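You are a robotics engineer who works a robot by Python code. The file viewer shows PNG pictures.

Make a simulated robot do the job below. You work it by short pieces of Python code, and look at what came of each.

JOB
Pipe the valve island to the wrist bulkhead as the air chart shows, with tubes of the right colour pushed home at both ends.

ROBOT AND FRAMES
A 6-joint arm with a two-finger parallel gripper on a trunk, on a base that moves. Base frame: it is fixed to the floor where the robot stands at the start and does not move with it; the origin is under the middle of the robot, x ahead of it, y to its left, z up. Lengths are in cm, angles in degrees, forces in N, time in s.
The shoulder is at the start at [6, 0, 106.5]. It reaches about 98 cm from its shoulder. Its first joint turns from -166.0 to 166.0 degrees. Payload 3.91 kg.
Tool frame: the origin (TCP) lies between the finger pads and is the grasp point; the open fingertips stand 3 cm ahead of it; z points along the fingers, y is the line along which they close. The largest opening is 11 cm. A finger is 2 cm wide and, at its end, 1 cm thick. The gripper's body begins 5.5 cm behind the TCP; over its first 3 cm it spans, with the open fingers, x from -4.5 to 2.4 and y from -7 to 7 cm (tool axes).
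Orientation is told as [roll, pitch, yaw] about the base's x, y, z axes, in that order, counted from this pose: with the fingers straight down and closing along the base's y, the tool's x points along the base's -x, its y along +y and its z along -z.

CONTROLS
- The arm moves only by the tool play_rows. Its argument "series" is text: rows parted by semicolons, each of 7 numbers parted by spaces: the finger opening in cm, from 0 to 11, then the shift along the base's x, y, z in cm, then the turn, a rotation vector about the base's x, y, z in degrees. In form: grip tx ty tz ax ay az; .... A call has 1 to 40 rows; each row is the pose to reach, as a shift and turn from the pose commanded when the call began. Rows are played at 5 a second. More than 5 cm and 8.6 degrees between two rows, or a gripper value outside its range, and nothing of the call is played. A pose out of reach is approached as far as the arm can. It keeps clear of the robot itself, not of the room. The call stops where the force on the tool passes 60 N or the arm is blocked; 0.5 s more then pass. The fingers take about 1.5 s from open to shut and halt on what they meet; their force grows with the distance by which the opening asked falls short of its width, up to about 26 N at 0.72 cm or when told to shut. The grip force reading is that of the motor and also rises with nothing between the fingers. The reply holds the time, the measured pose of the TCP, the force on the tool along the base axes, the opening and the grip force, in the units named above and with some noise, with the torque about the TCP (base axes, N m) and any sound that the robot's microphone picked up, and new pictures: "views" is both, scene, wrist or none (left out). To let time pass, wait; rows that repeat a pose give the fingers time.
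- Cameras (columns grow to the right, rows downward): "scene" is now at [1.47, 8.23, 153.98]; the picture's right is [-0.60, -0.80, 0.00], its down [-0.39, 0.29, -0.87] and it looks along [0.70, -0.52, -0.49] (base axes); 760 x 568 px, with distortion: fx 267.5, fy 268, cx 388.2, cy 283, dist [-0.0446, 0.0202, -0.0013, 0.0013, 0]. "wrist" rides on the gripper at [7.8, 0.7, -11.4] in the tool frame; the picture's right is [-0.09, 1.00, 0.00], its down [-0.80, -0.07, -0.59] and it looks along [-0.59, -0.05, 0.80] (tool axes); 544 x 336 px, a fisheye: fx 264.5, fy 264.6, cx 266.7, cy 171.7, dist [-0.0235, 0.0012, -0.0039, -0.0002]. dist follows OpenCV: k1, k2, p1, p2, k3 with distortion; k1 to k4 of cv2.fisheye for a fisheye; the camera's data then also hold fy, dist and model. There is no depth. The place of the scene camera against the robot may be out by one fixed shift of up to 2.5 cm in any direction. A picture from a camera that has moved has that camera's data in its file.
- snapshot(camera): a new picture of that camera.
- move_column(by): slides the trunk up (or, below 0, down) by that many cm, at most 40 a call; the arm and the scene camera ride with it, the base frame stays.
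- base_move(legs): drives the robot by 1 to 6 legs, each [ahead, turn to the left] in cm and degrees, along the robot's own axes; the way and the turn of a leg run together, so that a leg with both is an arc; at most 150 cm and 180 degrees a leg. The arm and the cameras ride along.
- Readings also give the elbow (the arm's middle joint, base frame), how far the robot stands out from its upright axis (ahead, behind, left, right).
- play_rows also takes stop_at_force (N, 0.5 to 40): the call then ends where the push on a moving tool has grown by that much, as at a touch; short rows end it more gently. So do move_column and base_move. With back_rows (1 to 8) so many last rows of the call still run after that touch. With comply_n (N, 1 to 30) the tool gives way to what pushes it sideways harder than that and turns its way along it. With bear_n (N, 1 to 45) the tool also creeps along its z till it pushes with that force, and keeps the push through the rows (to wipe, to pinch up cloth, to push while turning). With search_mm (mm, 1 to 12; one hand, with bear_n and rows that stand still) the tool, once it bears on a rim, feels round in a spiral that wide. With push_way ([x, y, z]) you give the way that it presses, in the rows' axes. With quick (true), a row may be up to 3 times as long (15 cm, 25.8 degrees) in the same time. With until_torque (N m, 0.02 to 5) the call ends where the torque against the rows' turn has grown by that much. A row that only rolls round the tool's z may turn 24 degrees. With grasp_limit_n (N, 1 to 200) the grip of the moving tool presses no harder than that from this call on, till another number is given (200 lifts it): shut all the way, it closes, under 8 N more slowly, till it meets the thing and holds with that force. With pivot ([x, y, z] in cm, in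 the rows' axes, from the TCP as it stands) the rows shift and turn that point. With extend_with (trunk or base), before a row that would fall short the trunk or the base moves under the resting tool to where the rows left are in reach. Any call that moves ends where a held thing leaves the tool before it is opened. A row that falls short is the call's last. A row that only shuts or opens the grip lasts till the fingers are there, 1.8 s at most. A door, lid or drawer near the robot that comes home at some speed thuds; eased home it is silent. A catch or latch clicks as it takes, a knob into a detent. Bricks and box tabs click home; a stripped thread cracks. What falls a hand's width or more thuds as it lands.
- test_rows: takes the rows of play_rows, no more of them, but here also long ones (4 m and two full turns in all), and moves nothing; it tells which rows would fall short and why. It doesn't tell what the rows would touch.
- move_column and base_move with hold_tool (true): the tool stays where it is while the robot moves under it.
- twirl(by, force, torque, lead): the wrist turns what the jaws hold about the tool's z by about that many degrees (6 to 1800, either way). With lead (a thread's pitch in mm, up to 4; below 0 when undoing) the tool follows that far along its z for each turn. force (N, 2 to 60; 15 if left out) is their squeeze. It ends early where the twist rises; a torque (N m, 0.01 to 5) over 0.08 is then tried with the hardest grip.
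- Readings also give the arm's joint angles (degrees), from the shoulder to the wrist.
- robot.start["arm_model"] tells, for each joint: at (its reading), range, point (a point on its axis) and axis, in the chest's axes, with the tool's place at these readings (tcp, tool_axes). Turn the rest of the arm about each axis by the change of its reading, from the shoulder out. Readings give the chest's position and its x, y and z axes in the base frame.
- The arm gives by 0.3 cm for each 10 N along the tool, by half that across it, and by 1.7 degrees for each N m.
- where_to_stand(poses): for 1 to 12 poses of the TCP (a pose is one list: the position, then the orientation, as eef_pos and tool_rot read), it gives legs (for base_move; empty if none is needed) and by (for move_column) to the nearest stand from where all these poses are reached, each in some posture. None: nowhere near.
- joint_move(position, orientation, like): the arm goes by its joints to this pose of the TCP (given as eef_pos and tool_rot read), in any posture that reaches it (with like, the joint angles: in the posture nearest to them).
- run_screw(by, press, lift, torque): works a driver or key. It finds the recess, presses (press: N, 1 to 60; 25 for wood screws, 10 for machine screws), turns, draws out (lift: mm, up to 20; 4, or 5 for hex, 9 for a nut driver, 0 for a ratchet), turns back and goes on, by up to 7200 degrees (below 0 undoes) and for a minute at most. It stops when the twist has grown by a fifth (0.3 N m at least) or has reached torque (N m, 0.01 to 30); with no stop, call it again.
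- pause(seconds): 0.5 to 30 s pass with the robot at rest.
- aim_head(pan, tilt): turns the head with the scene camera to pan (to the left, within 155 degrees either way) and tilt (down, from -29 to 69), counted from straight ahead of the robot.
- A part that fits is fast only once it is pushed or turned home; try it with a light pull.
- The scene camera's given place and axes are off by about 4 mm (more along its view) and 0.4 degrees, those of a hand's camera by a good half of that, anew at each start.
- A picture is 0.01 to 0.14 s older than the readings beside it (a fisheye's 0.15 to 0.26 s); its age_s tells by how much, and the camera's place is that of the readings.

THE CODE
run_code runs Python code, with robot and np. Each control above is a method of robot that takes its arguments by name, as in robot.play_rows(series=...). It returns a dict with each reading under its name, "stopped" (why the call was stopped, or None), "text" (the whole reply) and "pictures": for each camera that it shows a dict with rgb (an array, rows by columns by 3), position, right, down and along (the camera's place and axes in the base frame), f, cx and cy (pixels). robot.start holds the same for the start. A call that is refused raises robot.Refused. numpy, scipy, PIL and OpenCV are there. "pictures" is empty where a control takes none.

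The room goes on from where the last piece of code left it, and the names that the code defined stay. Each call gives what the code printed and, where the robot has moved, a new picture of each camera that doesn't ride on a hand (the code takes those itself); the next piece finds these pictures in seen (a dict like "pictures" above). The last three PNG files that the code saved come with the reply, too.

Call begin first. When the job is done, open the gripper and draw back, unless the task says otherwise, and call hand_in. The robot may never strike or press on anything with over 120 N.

Request:
begin()

```text
The code runs in /workdir/runs/start0.
time_s: 0.0
eef_pos: [45.44, 19.29, 112.17]
tool_rot: [0.0, 0.0, 0.0]
wrist_force: [-0.6, -0.4, 0.4]
ft_torque: [-0.01, -0.06, -0.01]
grip_width: 11.01
grip_force: 0.0
joint angles: [-26.0, 7.6, 0.0, 108.7, 0.0, 63.7, 25.9]
elbow: [14.09, 3.79, 145.91]
trunk travel left (down, up): [-49.0, 12.0]
robot x, y, heading: [0.24, -0.16, -0.2]
stands out: [50.9, 26.0, 26.3, 26.3]
chest position: [-0.05, -0.01, 106.43]
chest axes: [[1.0, 0.0001, -0.0001], [-0.0001, 1.0, 0.0], [0.0001, 0.0, 1.0]]
head pan, tilt: [-36.7, 29.4]
at 0 s; pictures: scene
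```

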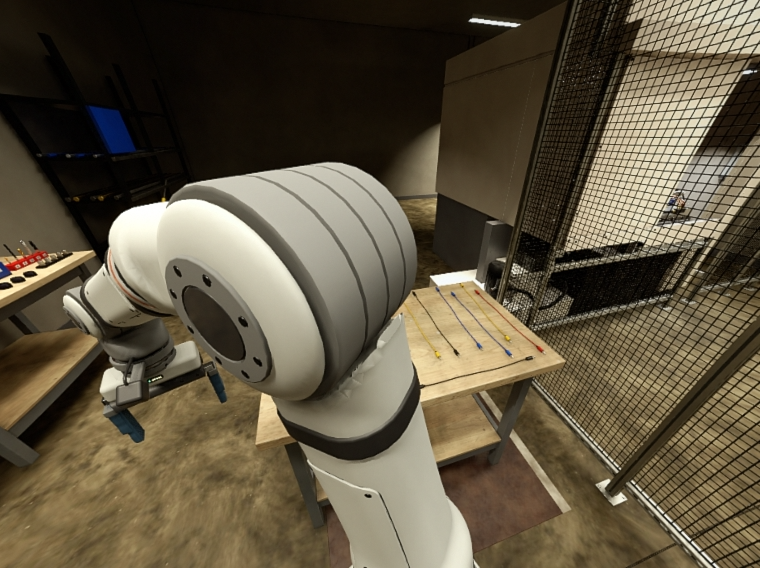

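```python
import json
s=robot.start
for k,v in s.items():
    if k!='pictures': print(k, v if k!='text' else '')
for k,v in s['pictures'].items():
    print(k,{a:b for a,b in v.items() if a!='rgb'})
from PIL import Image
r=robot.snapshot(camera='wrist')
print(r['text'])
for k,v in r['pictures'].items():
    print(k,{a:b for a,b in v.items() if a!='rgb'})
    Image.fromarray(v['rgb']).save('w.png')
print([m for m in dir(robot) if not m.startswith('_')])
```

```text
stopped None
text 
time_s 0.0
eef_pos [45.44, 19.29, 112.17]
tool_rot [0.0, 0.0, 0.0]
wrist_force [-0.6, -0.4, 0.4]
ft_torque [-0.01, -0.06, -0.01]
grip_width 11.01
grip_force 0.0
joint angles [-26.0, 7.6, 0.0, 108.7, 0.0, 63.7, 25.9]
elbow [14.09, 3.79, 145.91]
trunk travel left (down, up) [-49.0, 12.0]
robot x, y, heading [0.24, -0.16, -0.2]
stands out [50.9, 26.0, 26.3, 26.3]
chest position [-0.05, -0.01, 106.43]
chest axes [[1.0, 0.0001, -0.0001], [-0.0001, 1.0, 0.0], [0.0001, 0.0, 1.0]]
head pan, tilt [-36.7, 29.4]
arm_model {'at': [-25.97, 7.65, 0.0, 108.69, 0.01, 63.68, 25.95], 'range': [[-164.0, 164.0], [-84.0, 118.0], [0.0, 0.0], [2.0, 147.0], [-164.0, 164.0], [-115.0, 115.0], [-172.0, 172.0]], 'point': [[5.99, 0.0, -15.98], [5.99, 0.0, 0.02], [7.43, 0.69, 11.91], [14.14, 3.96, 39.16], [25.19, 9.34, 37.29], [45.46, 19.22, 26.13], [45.46, 19.22, 19.13]], 'axis': [[0.0001, 0.0, -1.0], [-0.4378, 0.8991, 0.0], [0.0, 0.0, 0.0], [-0.4378, 0.8991, 0.0], [0.8058, 0.3924, -0.4436], [-0.4378, 0.8991, 0.0001], [-0.0002, 0.0001, -1.0]], 'slides': [False, False, False, False, False, False, False], 'tcp': [45.46, 19.22, 5.63], 'tool_axes': [[-1.0, -0.0003, 0.0002], [-0.0003, 1.0, 0.0001], [-0.0002, 0.0001, -1.0]]}
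scene {'position': array([  1.47,   8.23, 153.98]), 'right': array([-5.971e-01, -8.022e-01,  1.000e-04]), 'down': array([-0.3933,  0.2927, -0.8716]), 'along': array([ 0.6991, -0.5205, -0.4902]), 'f': 267.5, 'cx': 388.2, 'cy': 283.0, 'fy': 268.0, 'dist': array([-0.0446,  0.0202, -0.0013,  0.0013,  0.    ]), 'model': 'radial', 'age_s': 0.097}
wrist {'position': array([ 37.72,  19.93, 123.43]), 'right': array([ 0.0875,  0.9962, -0.0015]), 'down': array([ 0.8015, -0.0695,  0.5939]), 'along': array([ 0.5915, -0.0532, -0.8045]), 'f': 264.5, 'cx': 266.7, 'cy': 171.7, 'fy': 264.6, 'dist': array([-0.0235,  0.0012, -0.0039, -0.0002]), 'model': 'fisheye', 'age_s': 0.174}
taken
wrist {'position': array([ 37.72,  19.93, 123.43]), 'right': array([ 0.0875,  0.9962, -0.0015]), 'down': array([ 0.8015, -0.0695,  0.5939]), 'along': array([ 0.5915, -0.0532, -0.8045]), 'f': 264.5, 'cx': 266.7, 'cy': 171.7, 'fy': 264.6, 'dist': array([-0.0235,  0.0012, -0.0039, -0.0002]), 'model': 'fisheye', 'age_s': 0.174}
['Refused', 'start']
at 0 s; pictures: w.png
```

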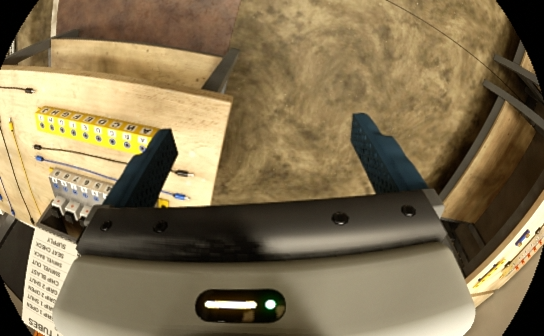

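```python
import cv2, time
from scipy.spatial.transform import Rotation as Rot
from PIL import Image, ImageDraw
R0=np.array([[-1,0,0],[0,1,0],[0,0,-1.]])
state={}
def rpy2R(rpy): return Rot.from_euler('xyz',rpy,degrees=True).as_matrix()@R0
def R2rpy(R): return Rot.from_matrix(R@R0.T).as_euler('xyz',degrees=True)
def proj(cam,P):
    P=np.atleast_2d(np.array(P,float))
    M=np.array([cam['right'],cam['down'],cam['along']])
    X=(P-cam['position'])@M.T
    K=np.array([[cam['f'],0,cam['cx']],[0,cam['fy'],cam['cy']],[0,0,1.]])
    if cam['model']=='fisheye':
        r=np.hypot(X[:,0],X[:,1]); th=np.arctan2(r,X[:,2]); k=cam['dist']
        td=th*(1+k[0]*th**2+k[1]*th**4+k[2]*th**6+k[3]*th**8)
        return np.c_[cam['f']*td*X[:,0]/np.maximum(r,1e-9)+cam['cx'],cam['fy']*td*X[:,1]/np.maximum(r,1e-9)+cam['cy']]
    uv,_=cv2.projectPoints(X.reshape(-1,1,3),np.zeros(3),np.zeros(3),K,np.array(cam['dist'],float))
    return uv.reshape(-1,2)
def ray(cam,uv):
    uv=np.atleast_2d(np.array(uv,float))
    K=np.array([[cam['f'],0,cam['cx']],[0,cam['fy'],cam['cy']],[0,0,1.]])
    if cam['model']=='fisheye':
        x=(uv[:,0]-cam['cx'])/cam['f']; y=(uv[:,1]-cam['cy'])/cam['fy']; td=np.hypot(x,y); th=td.copy(); k=cam['dist']
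        for i in range(20):
            th=td/(1+k[0]*th**2+k[1]*th**4+k[2]*th**6+k[3]*th**8)
        s=np.sin(th)/np.maximum(td,1e-9)
        d=np.c_[x*s,y*s,np.cos(th)]
    else:
        n=cv2.undistortPointsIter(uv.reshape(-1,1,2),K,np.array(cam['dist'],float),None,None,(3,50,1e-9)).reshape(-1,2)
        d=np.c_[n,np.ones(len(n))]; d/=np.linalg.norm(d,axis=1)[:,None]
    M=np.array([cam['right'],cam['down'],cam['along']])
    return d@M
def onz(cam,uv,z):
    d=ray(cam,uv); p=np.array(cam['position'])
    return p+d*((z-p[2])/d[:,2])[:,None]
def tri(obs):
    A=np.zeros((3,3));b=np.zeros(3)
    for c,uv in obs:
        d=ray(c,uv)[0];M=np.eye(3)-np.outer(d,d);A+=M;b+=M@np.array(c['position'])
    P=np.linalg.solve(A,b)
    return P,[np.round(proj(c,P)[0]-np.array(uv),1) for c,uv in obs]
def save(cam,name,scale=1,box=None,rot=False):
    im=Image.fromarray(cam['rgb'])
    if box: im=im.crop(box)
    if scale!=1: im=im.resize((int(im.width*scale),int(im.height*scale)),Image.LANCZOS)
    if rot: im=im.rotate(180)
    im.save(name)
def brief(r):
    print({k:r[k] for k in ['stopped','time_s','eef_pos','tool_rot','wrist_force','ft_torque','grip_width','grip_force','joint angles'] if k in r})
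    for l in r['text'].split('\n'):
        if any(w in l.lower() for w in ['sound','click','thud','heard','short','stop','sank','felt']): print('  >>',l)
print(robot.test_rows(series="11 -25 25 0 0 0 0")['text'])
r=robot.joint_move(position=[25,45,112],orientation=[0,0,0])
print(r['text'])
r=robot.aim_head(pan=-25,tilt=45)
print(r['text'])
```

```text
every row is in reach
time_s: 2.1
eef_pos: [24.98, 45.18, 112.02]
tool_rot: [-0.1, -0.1, 0.0]
wrist_force: [-0.1, -0.3, -1.6]
ft_torque: [0.02, 0.01, -0.03]
grip_width: 11.01
grip_force: 0.1
joint angles: [-67.2, 14.4, 0.0, 100.0, -0.1, 65.7, 67.2]
elbow: [11.31, 12.43, 144.32]
trunk travel left (down, up): [-49.0, 12.0]
robot x, y, heading: [0.24, -0.16, -0.2]
stands out: [30.1, 26.0, 52.0, 26.3]
chest position: [-0.05, -0.01, 106.43]
chest axes: [[1.0, 0.0001, -0.0001], [-0.0001, 1.0, -0.0001], [0.0001, 0.0001, 1.0]]
head pan, tilt: [-36.7, 29.4]
time_s: 3.3
eef_pos: [25.01, 45.17, 112.04]
tool_rot: [0.0, 0.0, 0.0]
wrist_force: [0.0, 0.1, 0.2]
ft_torque: [-0.01, -0.03, 0.01]
grip_width: 11.01
grip_force: 0.1
joint angles: [-67.1, 14.4, 0.0, 100.0, 0.0, 65.6, 67.0]
elbow: [11.57, 12.59, 144.21]
trunk travel left (down, up): [-49.0, 12.0]
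robot x, y, heading: [0.24, -0.16, -0.2]
stands out: [30.1, 26.0, 52.0, 26.3]
chest position: [-0.06, -0.01, 106.43]
chest axes: [[1.0, 0.0001, 0.0], [-0.0001, 1.0, -0.0001], [0.0, 0.0001, 1.0]]
head pan, tilt: [-25.1, 45.1]
at 3 s; pictures: scene
```

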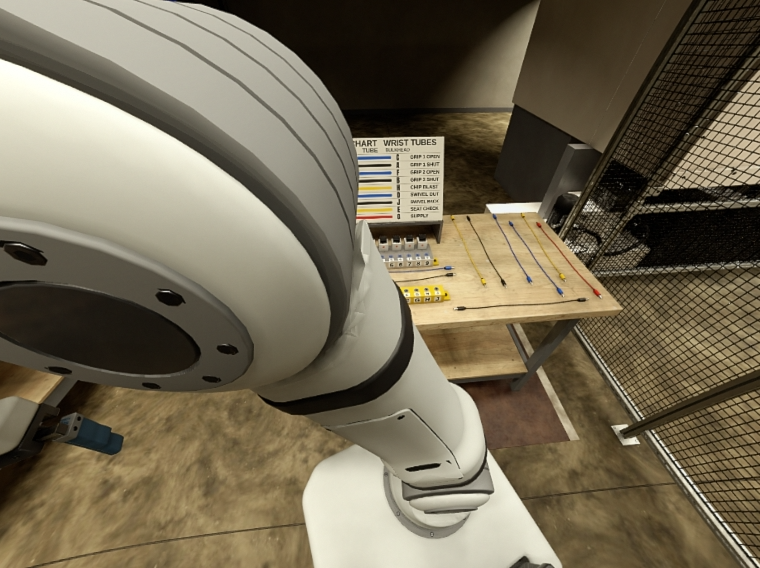

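```python
c=seen['scene']
print(onz(c,[[622,311],[536,213],[420,325]],75))
print(onz(c,[[627,435],[580,440]],0))
r=robot.joint_move(position=[45,0,112],orientation=[0,0,0])
r=robot.joint_move(position=[12,-42,112],orientation=[0,0,-60])
brief(r)
r=robot.aim_head(pan=-20,tilt=45)
print(r['text'])
```

```text
[[  20.0733614   -93.40158735   75.        ]
 [  84.76312723 -118.11910092   75.        ]
 [  46.73821491  -22.6336616    75.        ]]
[[ -14.91602248 -117.56870381    0.        ]
 [  -6.15572167  -93.61740457    0.        ]]
{'stopped': None, 'time_s': 10.0, 'eef_pos': [12.14, -41.99, 111.99], 'tool_rot': [0.3, -0.1, -59.9], 'wrist_force': [0.0, -0.1, 0.0], 'ft_torque': [0.02, 0.01, 0.0], 'grip_width': 11.01, 'grip_force': 0.1, 'joint angles': [82.0, 5.8, 0.0, 111.3, 0.4, 63.0, -22.4]}
time_s: 11.1
eef_pos: [12.12, -42.01, 111.99]
tool_rot: [0.3, 0.0, -59.9]
wrist_force: [0.9, 0.0, -0.1]
ft_torque: [-0.02, 0.0, 0.0]
grip_width: 11.01
grip_force: 0.2
joint angles: [82.0, 5.8, 0.0, 111.3, 0.3, 63.0, -22.4]
elbow: [7.03, -7.78, 145.72]
trunk travel left (down, up): [-49.0, 12.0]
robot x, y, heading: [0.24, -0.16, -0.2]
stands out: [26.0, 26.0, 26.3, 46.9]
chest position: [-0.06, -0.02, 106.43]
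chest axes: [[1.0, 0.0001, 0.0], [-0.0001, 1.0, 0.0], [0.0, 0.0, 1.0]]
head pan, tilt: [-19.9, 45.1]
at 11 s; pictures: scene
```

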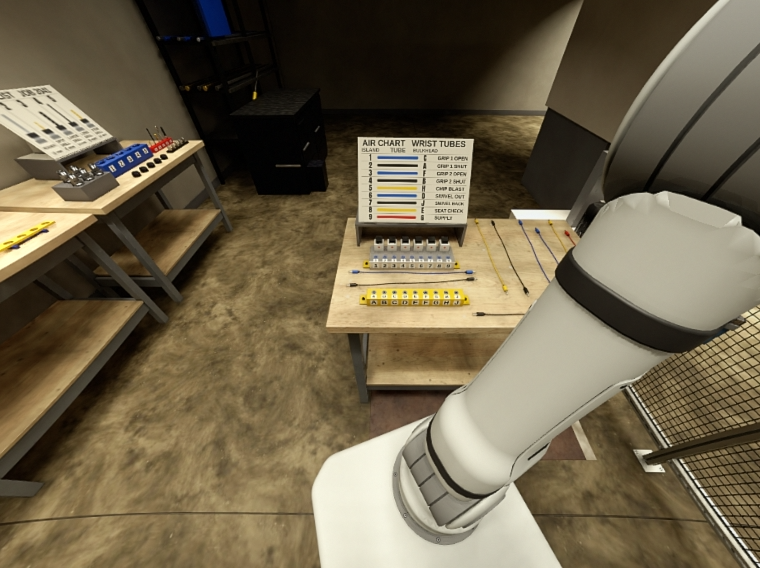

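```python
c=seen['scene']; sc1=c
save(c,'a.png',6,(345,130,485,235))
save(c,'b.png',5,(335,210,585,335))
print(onz(c,[[326,328],[348,218],[420,328],[361,299],[470,299],[363,264],[458,264]],75))
```

```text
[[ 59.71486926  13.41743635  75.        ]
 [126.03424065 -10.73740726  75.        ]
 [ 48.70949466 -17.08520902  75.        ]
 [ 68.45909104  -1.62936608  75.        ]
 [ 54.31163549 -40.53007667  75.        ]
 [ 87.57403994  -7.9480795   75.        ]
 [ 73.56447694 -46.59040928  75.        ]]
at 11 s; pictures: a.png, b.png
```

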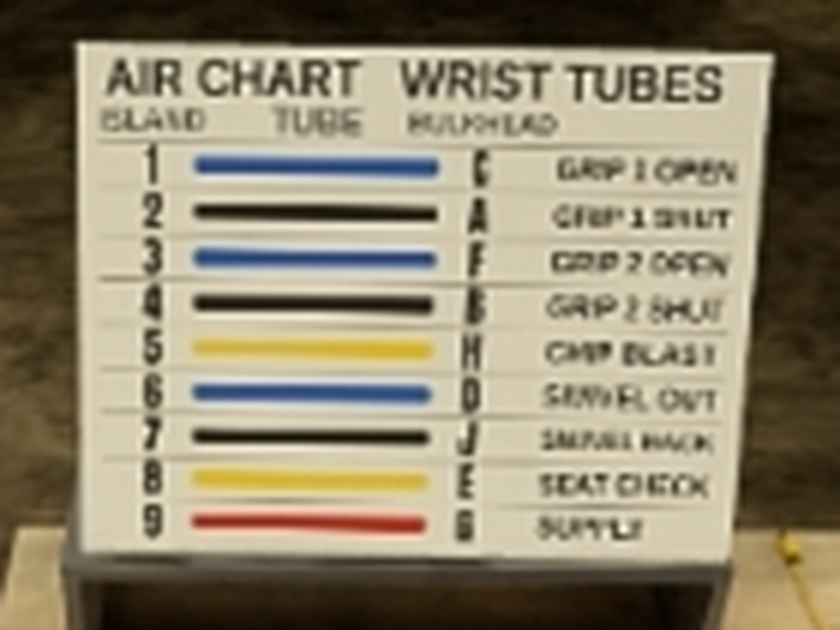

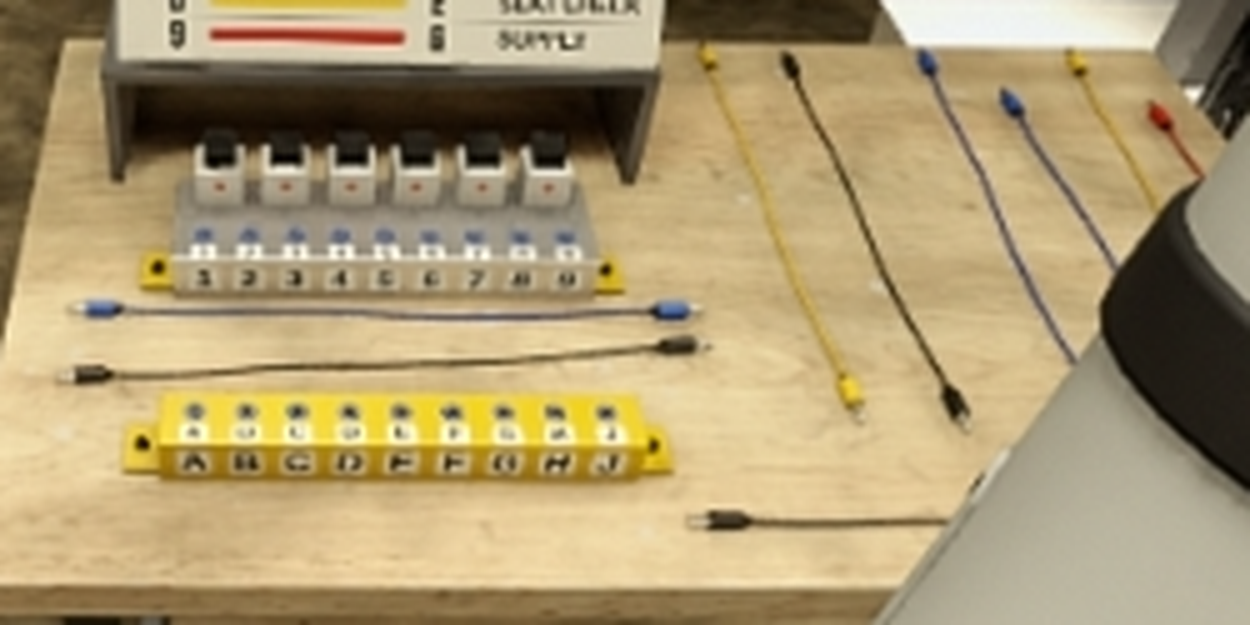

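```python
def snap(cam='wrist'):
    return robot.snapshot(camera=cam)['pictures'][cam]
def Rz(a): return Rot.from_euler('z',a,degrees=True).as_matrix()
def Ry(a): return Rot.from_euler('y',a,degrees=True).as_matrix()
def Rx(a): return Rot.from_euler('x',a,degrees=True).as_matrix()
pics={}
r=robot.joint_move(position=[35,-50,112],orientation=[0,15,-20]); brief(r)
robot.pause(seconds=0.5)
pics['a']=snap(); save(pics['a'],'a.png',2,rot=True)
r=robot.joint_move(position=[55,-20,110],orientation=[0,15,-20]); brief(r)
robot.pause(seconds=0.5)
pics['b']=snap(); save(pics['b'],'b.png',2,rot=True)
```

```text
{'stopped': None, 'time_s': 12.9, 'eef_pos': [34.94, -49.94, 111.98], 'tool_rot': [0.1, 15.0, -19.7], 'wrist_force': [0.1, 0.6, 1.2], 'ft_torque': [0.0, 0.03, 0.0], 'grip_width': 11.01, 'grip_force': 0.0, 'joint angles': [56.6, 33.6, 0.0, 71.5, -9.1, 87.1, -35.5]}
{'stopped': None, 'time_s': 15.4, 'eef_pos': [55.02, -19.88, 109.92], 'tool_rot': [-0.1, 14.9, -20.2], 'wrist_force': [-0.6, -0.4, -0.2], 'ft_torque': [0.0, 0.02, -0.03], 'grip_width': 11.01, 'grip_force': 0.1, 'joint angles': [22.0, 28.5, 0.0, 83.1, -0.5, 83.4, -1.6]}
at 16 s; pictures: scene, a.png, b.png
```

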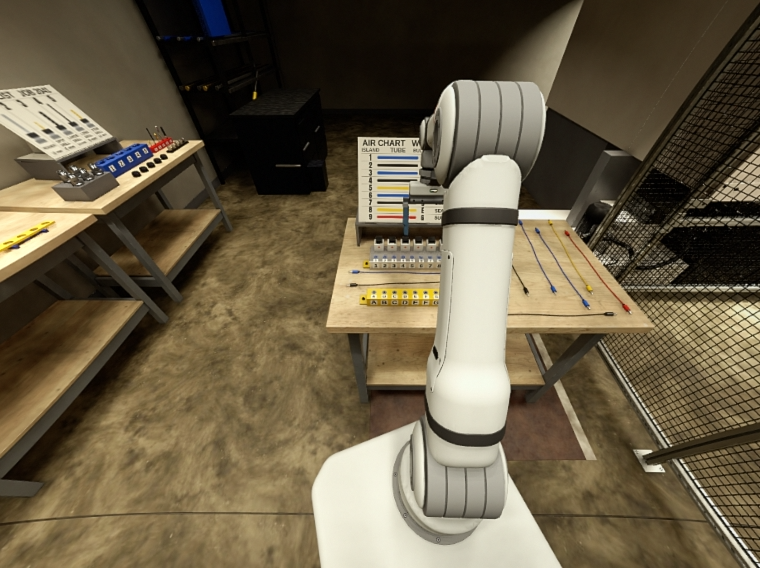

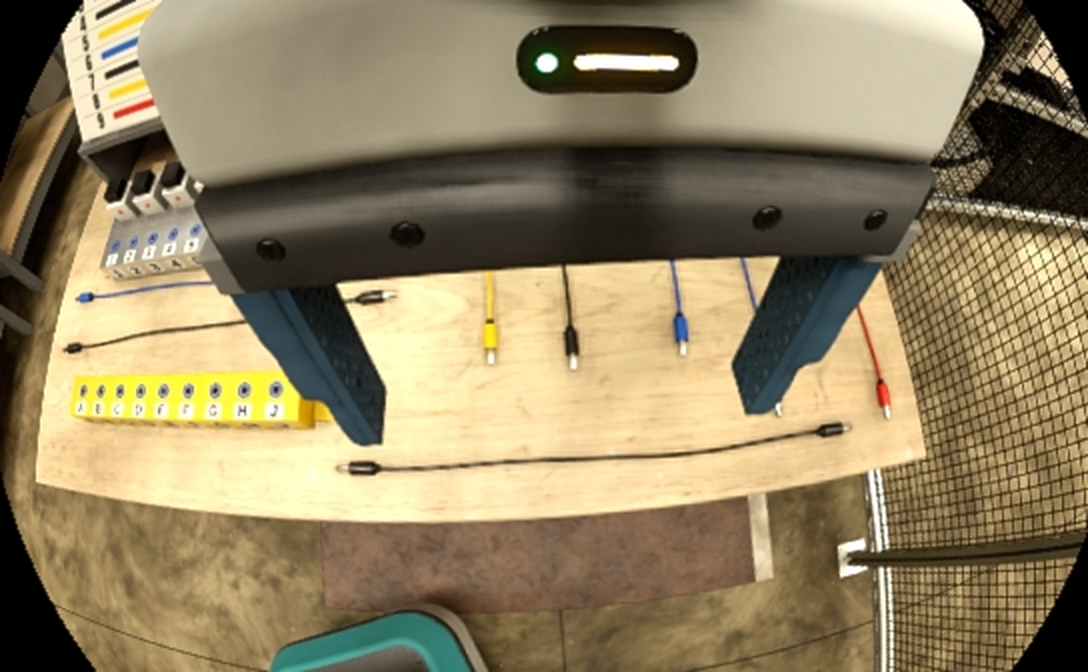

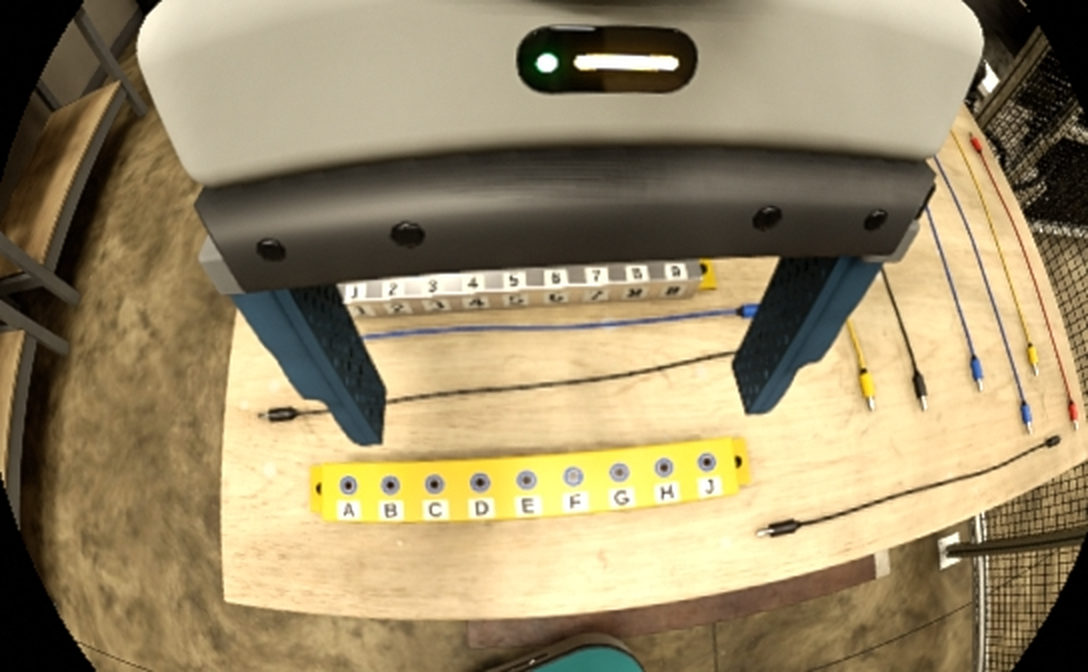

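```python
def U(x,y,s=2): return [544-x/s-0.5,336-y/s-0.5]
A,B=pics['a'],pics['b']
for name,a,b in [('J',(276,389),(707,462)),('A',(83,391),(348,485)),('E',(164,391),(526,480)),('corner',(36,482),(224,601)),('blk',(363,468),(783,527)),('yel',(490,335),(867,383)),('blk2',(572,340),(920,383))]:
    print(name,tri([(A,U(*a)),(B,U(*b))]))
print(tri([(A,U(36,482)),(B,U(224,601)),(sc1,[326,327])]))
```

```text
J (array([ 49.72558935, -30.95507856,  84.2723905 ]), [array([ 0.1, -0.8]), array([-0. ,  0.9])])
A (array([59.27135854, -5.44458712, 84.41879575]), [array([ 0. , -0.4]), array([0. , 0.5])])
E (array([ 54.53463026, -18.15704131,  84.19138805]), [array([ 0.1, -0.7]), array([-0. ,  0.9])])
corner (array([54.28538388, 12.45416168, 80.03537883]), [array([-0. , -0.3]), array([0.1, 0.4])])
blk (array([ 41.2235834 , -35.57811764,  80.81076883]), [array([ 0.1, -0.6]), array([0. , 0.6])])
yel (array([ 47.95530571, -50.50280322,  80.9358679 ]), [array([ 0. , -0.6]), array([-0. ,  0.6])])
blk2 (array([ 44.58690984, -57.00789404,  80.85334468]), [array([ 0. , -0.5]), array([-0. ,  0.4])])
(array([54.72716807, 12.74749962, 80.3144231 ]), [array([1.4, 1.3]), array([2.8, 2.2]), array([2.2, 2.8])])
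at 16 s; pictures: none, as the robot has not moved
```

```python
TH=-20.5
RT=Rz(TH)
def t2b(p): return np.array(p,float)@RT.T
def b2t(p): return np.array(p,float)@RT
def ortho(cam,z,u0,u1,v0,v1,ppc=10,grid=5):
    us=np.arange(u1,u0,-1/ppc); vs=np.arange(v1,v0,-1/ppc)
    UU,VV=np.meshgrid(us,vs,indexing='ij')
    P=t2b(np.c_[UU.ravel(),VV.ravel(),np.full(UU.size,z)])
    uv=proj(cam,P).reshape(UU.shape+(2,)).astype(np.float32)
    im=cv2.remap(cam['rgb'],uv[...,0],uv[...,1],cv2.INTER_CUBIC)
    im=Image.fromarray(im)
    if grid:
        d=ImageDraw.Draw(im)
        for u in np.arange(np.ceil(u0/grid)*grid,u1,grid):
            y=(u1-u)*ppc; d.line([(0,y),(8,y)],fill=(255,0,255)); d.text((10,y-5),'%g'%u,fill=(255,0,255))
            for v in np.arange(np.ceil(v0/grid)*grid,v1,grid):
                x=(v1-v)*ppc; d.line([(x-2,y),(x+2,y)],fill=(255,0,255)); d.line([(x,y-2),(x,y+2)],fill=(255,0,255))
        for v in np.arange(np.ceil(v0/grid)*grid,v1,grid):
            x=(v1-v)*ppc; d.line([(x,0),(x,8)],fill=(255,0,255)); d.text((x-6,10),'%g'%v,fill=(255,0,255))
    return im
sc2=seen['scene']
o1=np.array(ortho(sc1,80.5,40,125,-90,40,8)); o2=np.array(ortho(sc2,80.5,40,125,-90,40,8))
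o=o1.copy(); o[:,int(75*8):]=o2[:,int(75*8):]
Image.fromarray(o).save('o.png')
for nm,p in [('1',(377,256)),('chartTL',(358,137)),('chartBL',(358,222)),('chartfoot',(358,245))]:
    print(nm,b2t(onz(sc1,[p],84.2)),b2t(onz(sc1,[p],80)))
r=robot.joint_move(position=list(t2b([68,0,108])),orientation=[0,0,-20.5]); brief(r)
robot.pause(seconds=0.5)
pics['c']=snap(); save(pics['c'],'a.png',2,rot=True)
r=robot.joint_move(position=list(t2b([66,0,116])),orientation=[0,-35,-20.5]); brief(r)
robot.pause(seconds=0.5)
pics['d']=snap(); save(pics['d'],'b.png',2,rot=True)
```

```text
1 [[79.06185131 16.66899354 84.2       ]] [[84.18386446 16.99582187 80.        ]]
chartTL [[226.44700803  37.68060761  84.2       ]] [[240.83020697  39.32773486  80.        ]]
chartBL [[103.38284231  26.34898275  84.2       ]] [[110.03310445  27.28406893  80.        ]]
chartfoot [[86.08759867 24.77582052 84.2       ]] [[91.65108607 25.6120545  80.        ]]
{'stopped': None, 'time_s': 16.9, 'eef_pos': [63.62, -23.81, 107.95], 'tool_rot': [0.1, 0.0, -20.7], 'wrist_force': [-0.5, 0.6, 0.3], 'ft_torque': [-0.02, -0.01, -0.02], 'grip_width': 11.01, 'grip_force': 0.0, 'joint angles': [22.5, 35.4, 0.0, 73.6, 0.1, 71.2, -1.9]}
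{'stopped': None, 'time_s': 19.0, 'eef_pos': [61.75, -23.05, 115.97], 'tool_rot': [0.0, -35.1, -20.5], 'wrist_force': [0.4, 1.0, -0.1], 'ft_torque': [-0.02, -0.02, -0.03], 'grip_width': 11.01, 'grip_force': 0.1, 'joint angles': [23.1, 13.9, 0.0, 100.2, 2.9, 30.8, -4.6]}
at 19 s; pictures: scene, o.png, a.png, b.png
```

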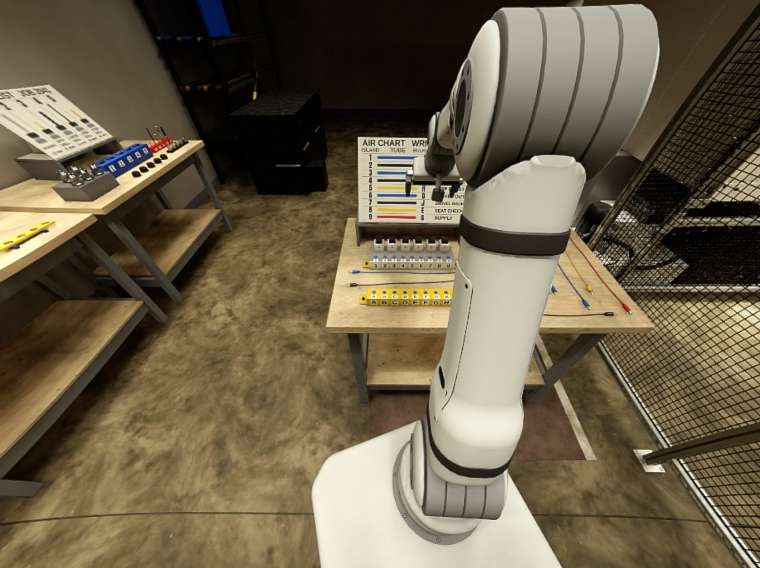

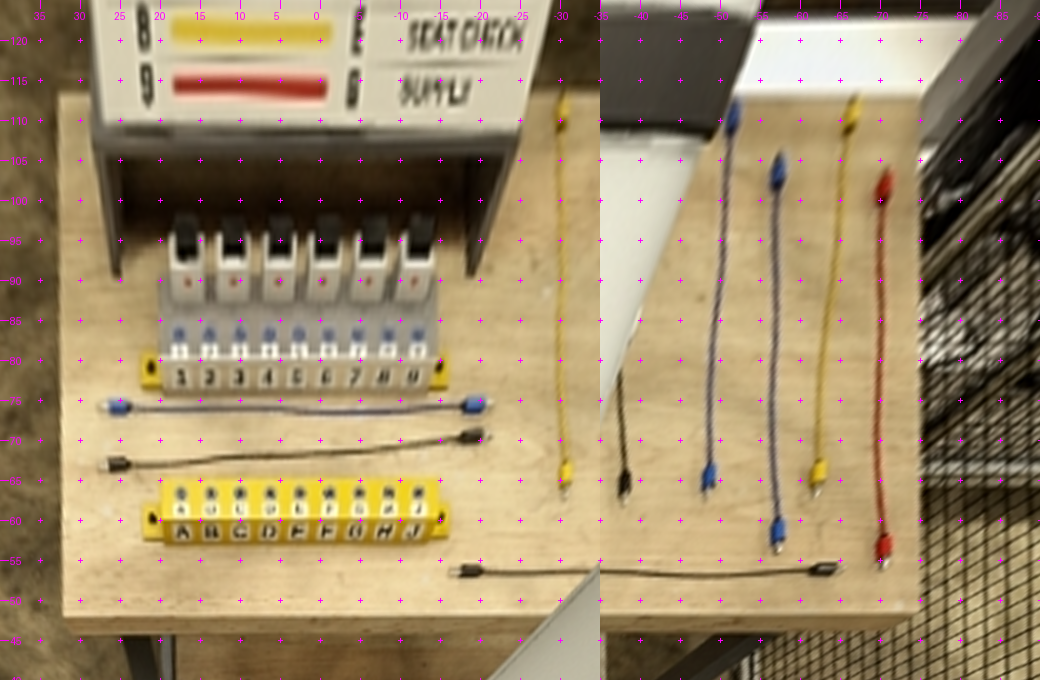

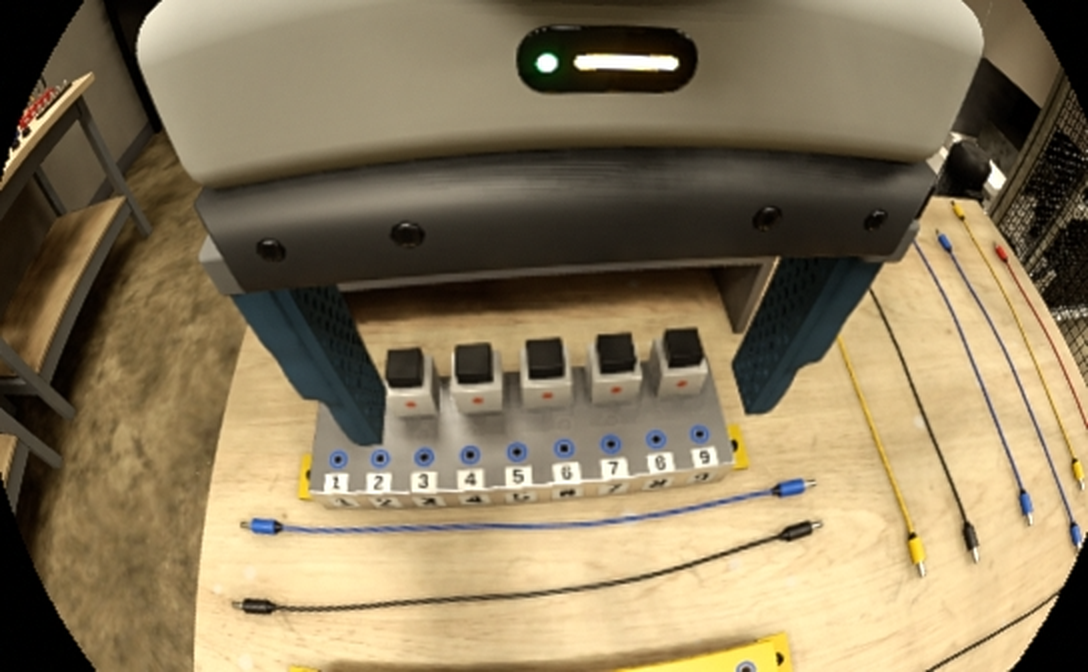

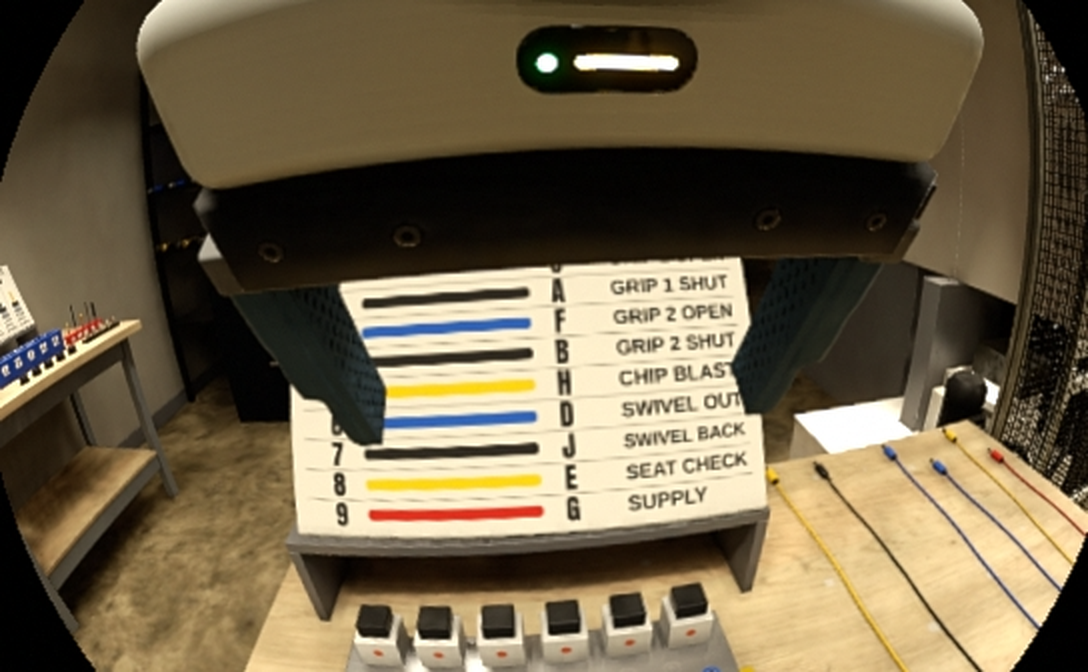

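```python
C,D=pics['c'],pics['d']
def tt(obs):
    P,e=tri(obs); return np.round(b2t(P),2),[list(x) for x in e]
print('p9',tt([(C,U(699,434)),(A,U(196,230))][:1]+[(D,U(712,675))]))
print('p1',tt([(C,U(338,459)),(A,U(116,246))]))
print('p5',tt([(C,U(517,452)),(A,U(196,230))]))
print('valve2 red',tt([(C,U(411,405)),(D,U(440,654)),(A,U(148,206))]))
print('valve6 red',tt([(C,U(682,384)),(D,U(691,632))]))
print('valve6 top',tt([(C,U(682,341)),(D,U(688,592))]))
print('valve2 top',tt([(C,U(405,361)),(D,U(435,614)),(A,U(143,177))]))
print('stand foot R',tt([(C,U(738,333)),(D,U(746,591))]))
print('stand top L',tt([(A,U(83,152)),(D,U(290,545)),(sc1,[356,222])]))
print('chart BL',tt([(A,U(80,140)),(D,U(299,535)),(sc1,[358.5,222])]))
print('chart 7 left',tt([(A,U(106,77)),(D,U(366,455)),(sc1,[377,203])]))
print('chart 5 left',tt([(A,U(100,37)),(D,U(365,393)),(sc1,[377,188])]))
am=robot.start['arm_model']
AT=np.array(am['at']);PT=np.array(am['point']);AX=np.array(am['axis']);RNG=np.array(am['range'])
def fk(q,chest_p,chest_R,pts=False):
    R=np.eye(3);t=np.zeros(3);P=[];Ax=[]
    for i in range(7):
        P.append(R@PT[i]+t);Ax.append(R@AX[i])
        if i==2: continue
        Ri=Rot.from_rotvec(AX[i]/np.linalg.norm(AX[i])*np.radians(q[i]-AT[i])).as_matrix()
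        t=R@(PT[i]-Ri@PT[i])+t; R=R@Ri
    p=chest_R@(R@np.array(am['tcp'])+t)+chest_p; Rt=chest_R@R@np.array(am['tool_axes']).T
    if pts: return p,Rt,np.array(P)@chest_R.T+chest_p,np.array(Ax)@chest_R.T
    return p,Rt
def ik(p,R,q0,chest_p,chest_R):
    q=np.array(q0,float); idx=[0,1,3,4,5,6]
    for it in range(60):
        pp,RR,P,Ax=fk(q,chest_p,chest_R,True)
        e=np.r_[(p-pp)/30,Rot.from_matrix(R@RR.T).as_rotvec()]
        if np.linalg.norm(e)<2e-4: return q,True
        J=np.array([np.r_[np.cross(Ax[i],pp-P[i])/30,Ax[i]] for i in idx]).T
        dq=J.T@np.linalg.solve(J@J.T+1e-4*np.eye(6),e)
        m=np.abs(dq).max()
        if m>0.3: dq*=0.3/m
        q[idx]+=np.degrees(dq)
    return q,False
last=robot.pause(seconds=0.5)
print(last['text'])
p,R=fk(last['joint angles'],np.array(last['chest position']),np.array(last['chest axes']).T); print(p,R2rpy(R))
```

```text
p9 (array([ 75.99, -12.02,  82.74]), [[np.float64(0.1), np.float64(0.1)], [np.float64(-0.1), np.float64(-0.0)]])
p1 (array([75.48, 15.64, 84.31]), [[np.float64(0.0), np.float64(0.3)], [np.float64(-0.0), np.float64(-0.2)]])
p5 (array([75.49,  2.  , 84.23]), [[np.float64(-0.1), np.float64(0.7)], [np.float64(0.1), np.float64(-0.5)]])
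valve2 red (array([78.7 ,  9.39, 86.31]), [[np.float64(-0.4), np.float64(0.2)], [np.float64(0.4), np.float64(0.5)], [np.float64(-0.0), np.float64(-0.5)]])
valve6 red (array([ 79.  , -10.63,  85.65]), [[np.float64(0.2), np.float64(0.1)], [np.float64(-0.2), np.float64(-0.0)]])
valve6 top (array([ 80.67, -10.38,  88.98]), [[np.float64(-0.1), np.float64(0.2)], [np.float64(0.1), np.float64(-0.2)]])
valve2 top (array([81.02,  9.44, 88.79]), [[np.float64(-0.0), np.float64(0.8)], [np.float64(-0.1), np.float64(0.5)], [np.float64(0.0), np.float64(-0.9)]])
stand foot R (array([ 87.07, -19.45,  79.9 ]), [[np.float64(0.2), np.float64(0.0)], [np.float64(-0.2), np.float64(0.0)]])
stand top L (array([88.59, 24.62, 90.93]), [[np.float64(1.3), np.float64(2.7)], [np.float64(2.7), np.float64(7.0)], [np.float64(1.6), np.float64(5.7)]])
chart BL (array([88.62, 23.56, 92.07]), [[np.float64(-0.4), np.float64(0.2)], [np.float64(4.1), np.float64(6.5)], [np.float64(1.6), np.float64(3.2)]])
chart 7 left (array([92.93, 16.35, 97.77]), [[np.float64(-0.2), np.float64(2.0)], [np.float64(3.6), np.float64(5.0)], [np.float64(1.2), np.float64(3.8)]])
chart 5 left (array([ 96.13,  16.4 , 102.39]), [[np.float64(-0.6), np.float64(2.5)], [np.float64(4.0), np.float64(4.7)], [np.float64(1.1), np.float64(3.9)]])
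time_s: 20.0
eef_pos: [61.74, -23.05, 115.98]
tool_rot: [0.0, -35.1, -20.5]
wrist_force: [0.2, 0.0, 0.1]
mean force: [0.11, 0.5, -0.1]
ft_torque: [0.01, 0.0, -0.01]
grip_width: 11.01
grip_force: 0.1
joint angles: [23.1, 14.0, 0.0, 100.2, 2.9, 30.9, -4.6]
elbow: [18.53, -5.29, 144.13]
trunk travel left (down, up): [-49.0, 12.0]
robot x, y, heading: [0.24, -0.16, -0.2]
stands out: [66.4, 26.0, 26.3, 30.2]
chest position: [-0.05, -0.02, 106.43]
chest axes: [[1.0, 0.0001, -0.0001], [-0.0001, 1.0, 0.0], [0.0001, 0.0, 1.0]]
head pan, tilt: [-19.9, 45.1]
[ 61.68511957 -23.2216     115.82588544] [ 1.33282124e-02 -3.49674256e+01 -2.05158663e+01]
at 20 s; pictures: scene
```

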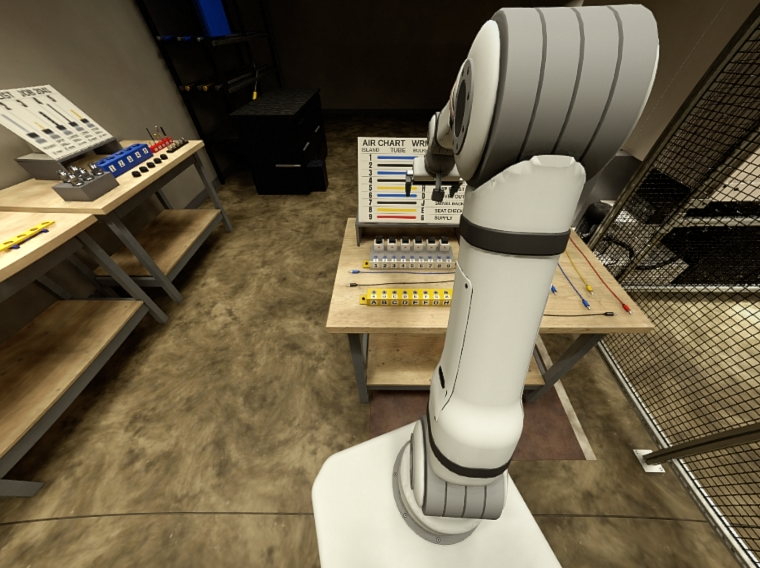

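```python
from scipy.spatial.transform import Slerp
S={'grip':11.0,'last':last}
def upd(r):
    S['last']=r; return r
def cur():
    r=S['last']; return b2t(r['eef_pos']), RT.T@rpy2R(r['tool_rot'])
def TR(yaw,pitch,roll=0):
    # tool orientation in bench frame: pitch>0 fingers point toward the camera side (pick), pitch<0 away from it (insert)
    return Rz(yaw)@Ry(pitch)@Rx(roll)@R0
def chest():
    r=S['last']; return np.array(r['chest position']),np.array(r['chest axes']).T
def interp(p0,Ra,p1,Rb,step=3.,astep=6.,pt=np.zeros(3)):
    g0=p0+Ra@pt; g1=p1+Rb@pt
    rv=Rot.from_matrix(Rb@Ra.T).as_rotvec(); ang=np.degrees(np.linalg.norm(rv))
    n=int(max(1,np.ceil(max(np.linalg.norm(p1-p0),np.linalg.norm(g1-g0))/step),np.ceil(ang/astep)))
    out=[]
    for i in range(1,n+1):
        s=i/n; R=Rot.from_rotvec(rv*s).as_matrix()@Ra
        out.append((g0+(g1-g0)*s-R@pt,R))
    return out
def check(poses,q=None,ch=None,verbose=True):
    q=np.array(S['last']['joint angles'] if q is None else q,float); cp,cR=ch or chest()
    Q=[q];ok=True
    for p,R in poses:
        q,o=ik(t2b(p),RT@R,q,cp,cR); Q.append(q); ok&=o
    Q=np.array(Q); idx=[0,1,3,4,5,6]
    marg=np.minimum(Q-RNG[:,0],RNG[:,1]-Q)[:,idx].min(); dq=np.abs(np.diff(Q,axis=0)).max()
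    if verbose: print('check ok',ok,'margin %.0f maxstep %.0f minpitch %.0f'%(marg,dq,np.abs(Q[:,5]).min()),'end',np.round(Q[-1]))
    return ok and marg>1 and dq<25,Q
def rows(poses,p0,Ra,grip):
    out=[]
    for i,(p,R) in enumerate(poses):
        d=t2b(p-p0); rv=t2b(Rot.from_matrix(R@Ra.T).as_rotvec(degrees=True))
        g=grip[i] if hasattr(grip,'__len__') else grip
        out.append('%.2f %.3f %.3f %.3f %.3f %.3f %.3f'%(g,*d,*rv))
    return '; '.join(out)
def play(poses,grip=None,force=False,**kw):
    if grip is not None: S['grip']=grip
    ok,Q=check(poses,verbose=False)
    if not ok and not force:
        check(poses); raise RuntimeError('path check failed')
    p0,Ra=cur()
    while poses:
        chunk,poses=poses[:40],poses[40:]
        r=upd(robot.play_rows(series=rows(chunk,p0,Ra,S['grip']),**kw))
        if r['stopped']: print('STOPPED:',r['stopped']); break
        p0,Ra=chunk[-1]
    return r
def path(wps,step=3.,astep=6.,pt=np.zeros(3),start=None):
    # waypoints (position of tool point pt, R)
    p0,Ra=start or cur(); poses=[]
    for g,R in wps:
        R=Ra if R is None else R
        p=np.array(g,float)-R@pt
        poses+=interp(p0,Ra,p,R,step,astep,pt); p0,Ra=p,R
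    return poses
def go(g,R=None,grip=None,step=3.,astep=6.,pt=np.zeros(3),force=False,**kw):
    return play(path([(g,R)],step,astep,pt),grip,force,**kw)
def setgrip(g,**kw):
    S['grip']=g
    return upd(robot.play_rows(series='%.2f 0 0 0 0 0 0'%g,**kw))
def wait(s=0.5): return upd(robot.pause(seconds=s))
def st(r=None):
    r=r or S['last']; p,R=b2t(r['eef_pos']),RT.T@rpy2R(r['tool_rot'])
    print('t',r['time_s'],'p',np.round(p,2),'rpy',np.round(R2rpy(R),1),'F',np.round(b2t(r.get('mean force',r['wrist_force'])),1),'T',np.round(b2t(r['ft_torque']),2),'w',r['grip_width'],r['grip_force'],'q',r['joint angles'],'stop',r['stopped'])
    known=('time_s','eef_pos','tool_rot','wrist_force','mean force','ft_torque','grip_','joint angles','elbow','trunk','robot x','stands','chest','head')
    for l in r['text'].split('\n'):
        if not l.startswith(known): print('  >>',l)
def look(settle=0.5):
    r=wait(settle); c=snap('wrist'); c['p'],c['R']=cur(); c['w']=r['grip_width']; return c
np.set_printoptions(suppress=True,precision=3,linewidth=160)
go([50,15,122],TR(90,0),grip=1.5); st()
upd(robot.aim_head(pan=-15,tilt=25)); g1=snap('scene')
uv=proj(g1,S['last']['eef_pos'])[0]; print(uv)
save(g1,'a.png',5,(int(uv[0])-90,int(uv[1])-130,int(uv[0])+90,int(uv[1])+40))
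c=look(); save(c,'b.png',2,rot=True)
```

```text
t 23.7 p [ 50.23  14.83 122.  ] rpy [ 0.   0.3 90.1] F [-0.4 -0.3 -1.1] T [ 0.   -0.03 -0.01] w 1.45 0.1 q [4.3, 7.9, 0.0, 92.6, -0.3, 79.5, -73.8] stop None
  >> joints allow a turn about the tool's z of: [240.0, -90.0]
[399.706 319.19 ]
at 25 s; pictures: scene, a.png, b.png
```

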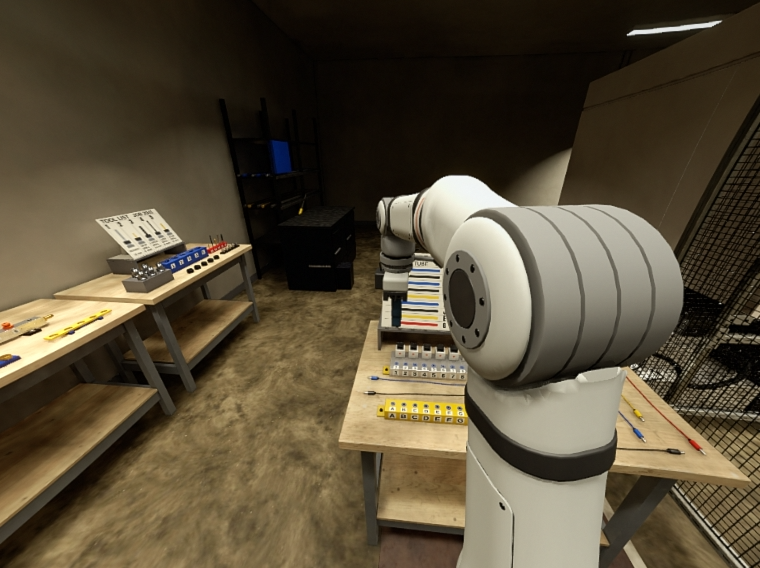

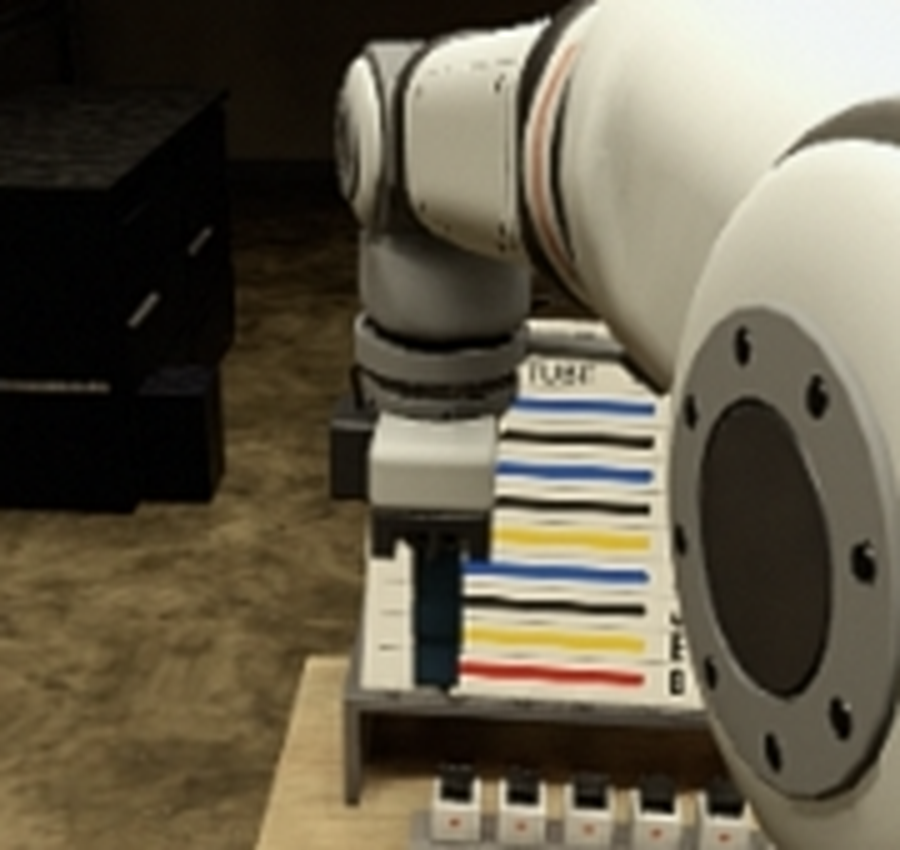

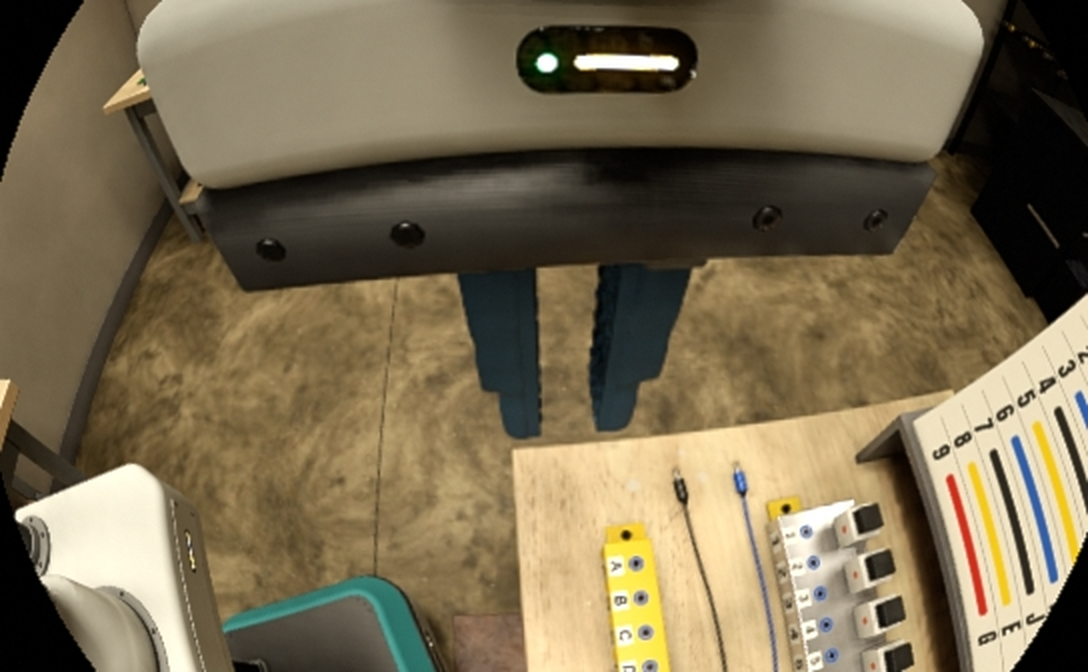

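```python
GP=np.array([-0.6,0,2.6])
cal=[]
def calshot():
    c=look(0.6); cal.append(c); return c
go([60,10,105],TR(90,30),pt=GP); calshot()
go([60,12,92],TR(90,36),pt=GP); c=calshot(); save(c,'a.png',2,rot=True)
go([60,8,95],TR(45,10),pt=GP); calshot()
go([64,8,94],TR(0,20),pt=GP); c=calshot(); save(c,'b.png',2,rot=True)
go([64,-6,94],TR(0,20),pt=GP); calshot()
go([62,-6,92],TR(0,-15),pt=GP); calshot()
go([58,8,90],TR(0,-40),pt=GP); c=calshot(); save(c,'c.png',2,rot=True); st()
```

```text
t 41.6 p [55.92  7.87 91.59] rpy [ -0.  -40.1   0. ] F [-0.   0.2  0.1] T [ 0.02 -0.02 -0.04] w 1.45 0.1 q [11.5, 26.5, 0.0, 133.3, 17.0, -20.4, -9.0] stop None
at 42 s; pictures: scene, a.png, b.png, c.png
```

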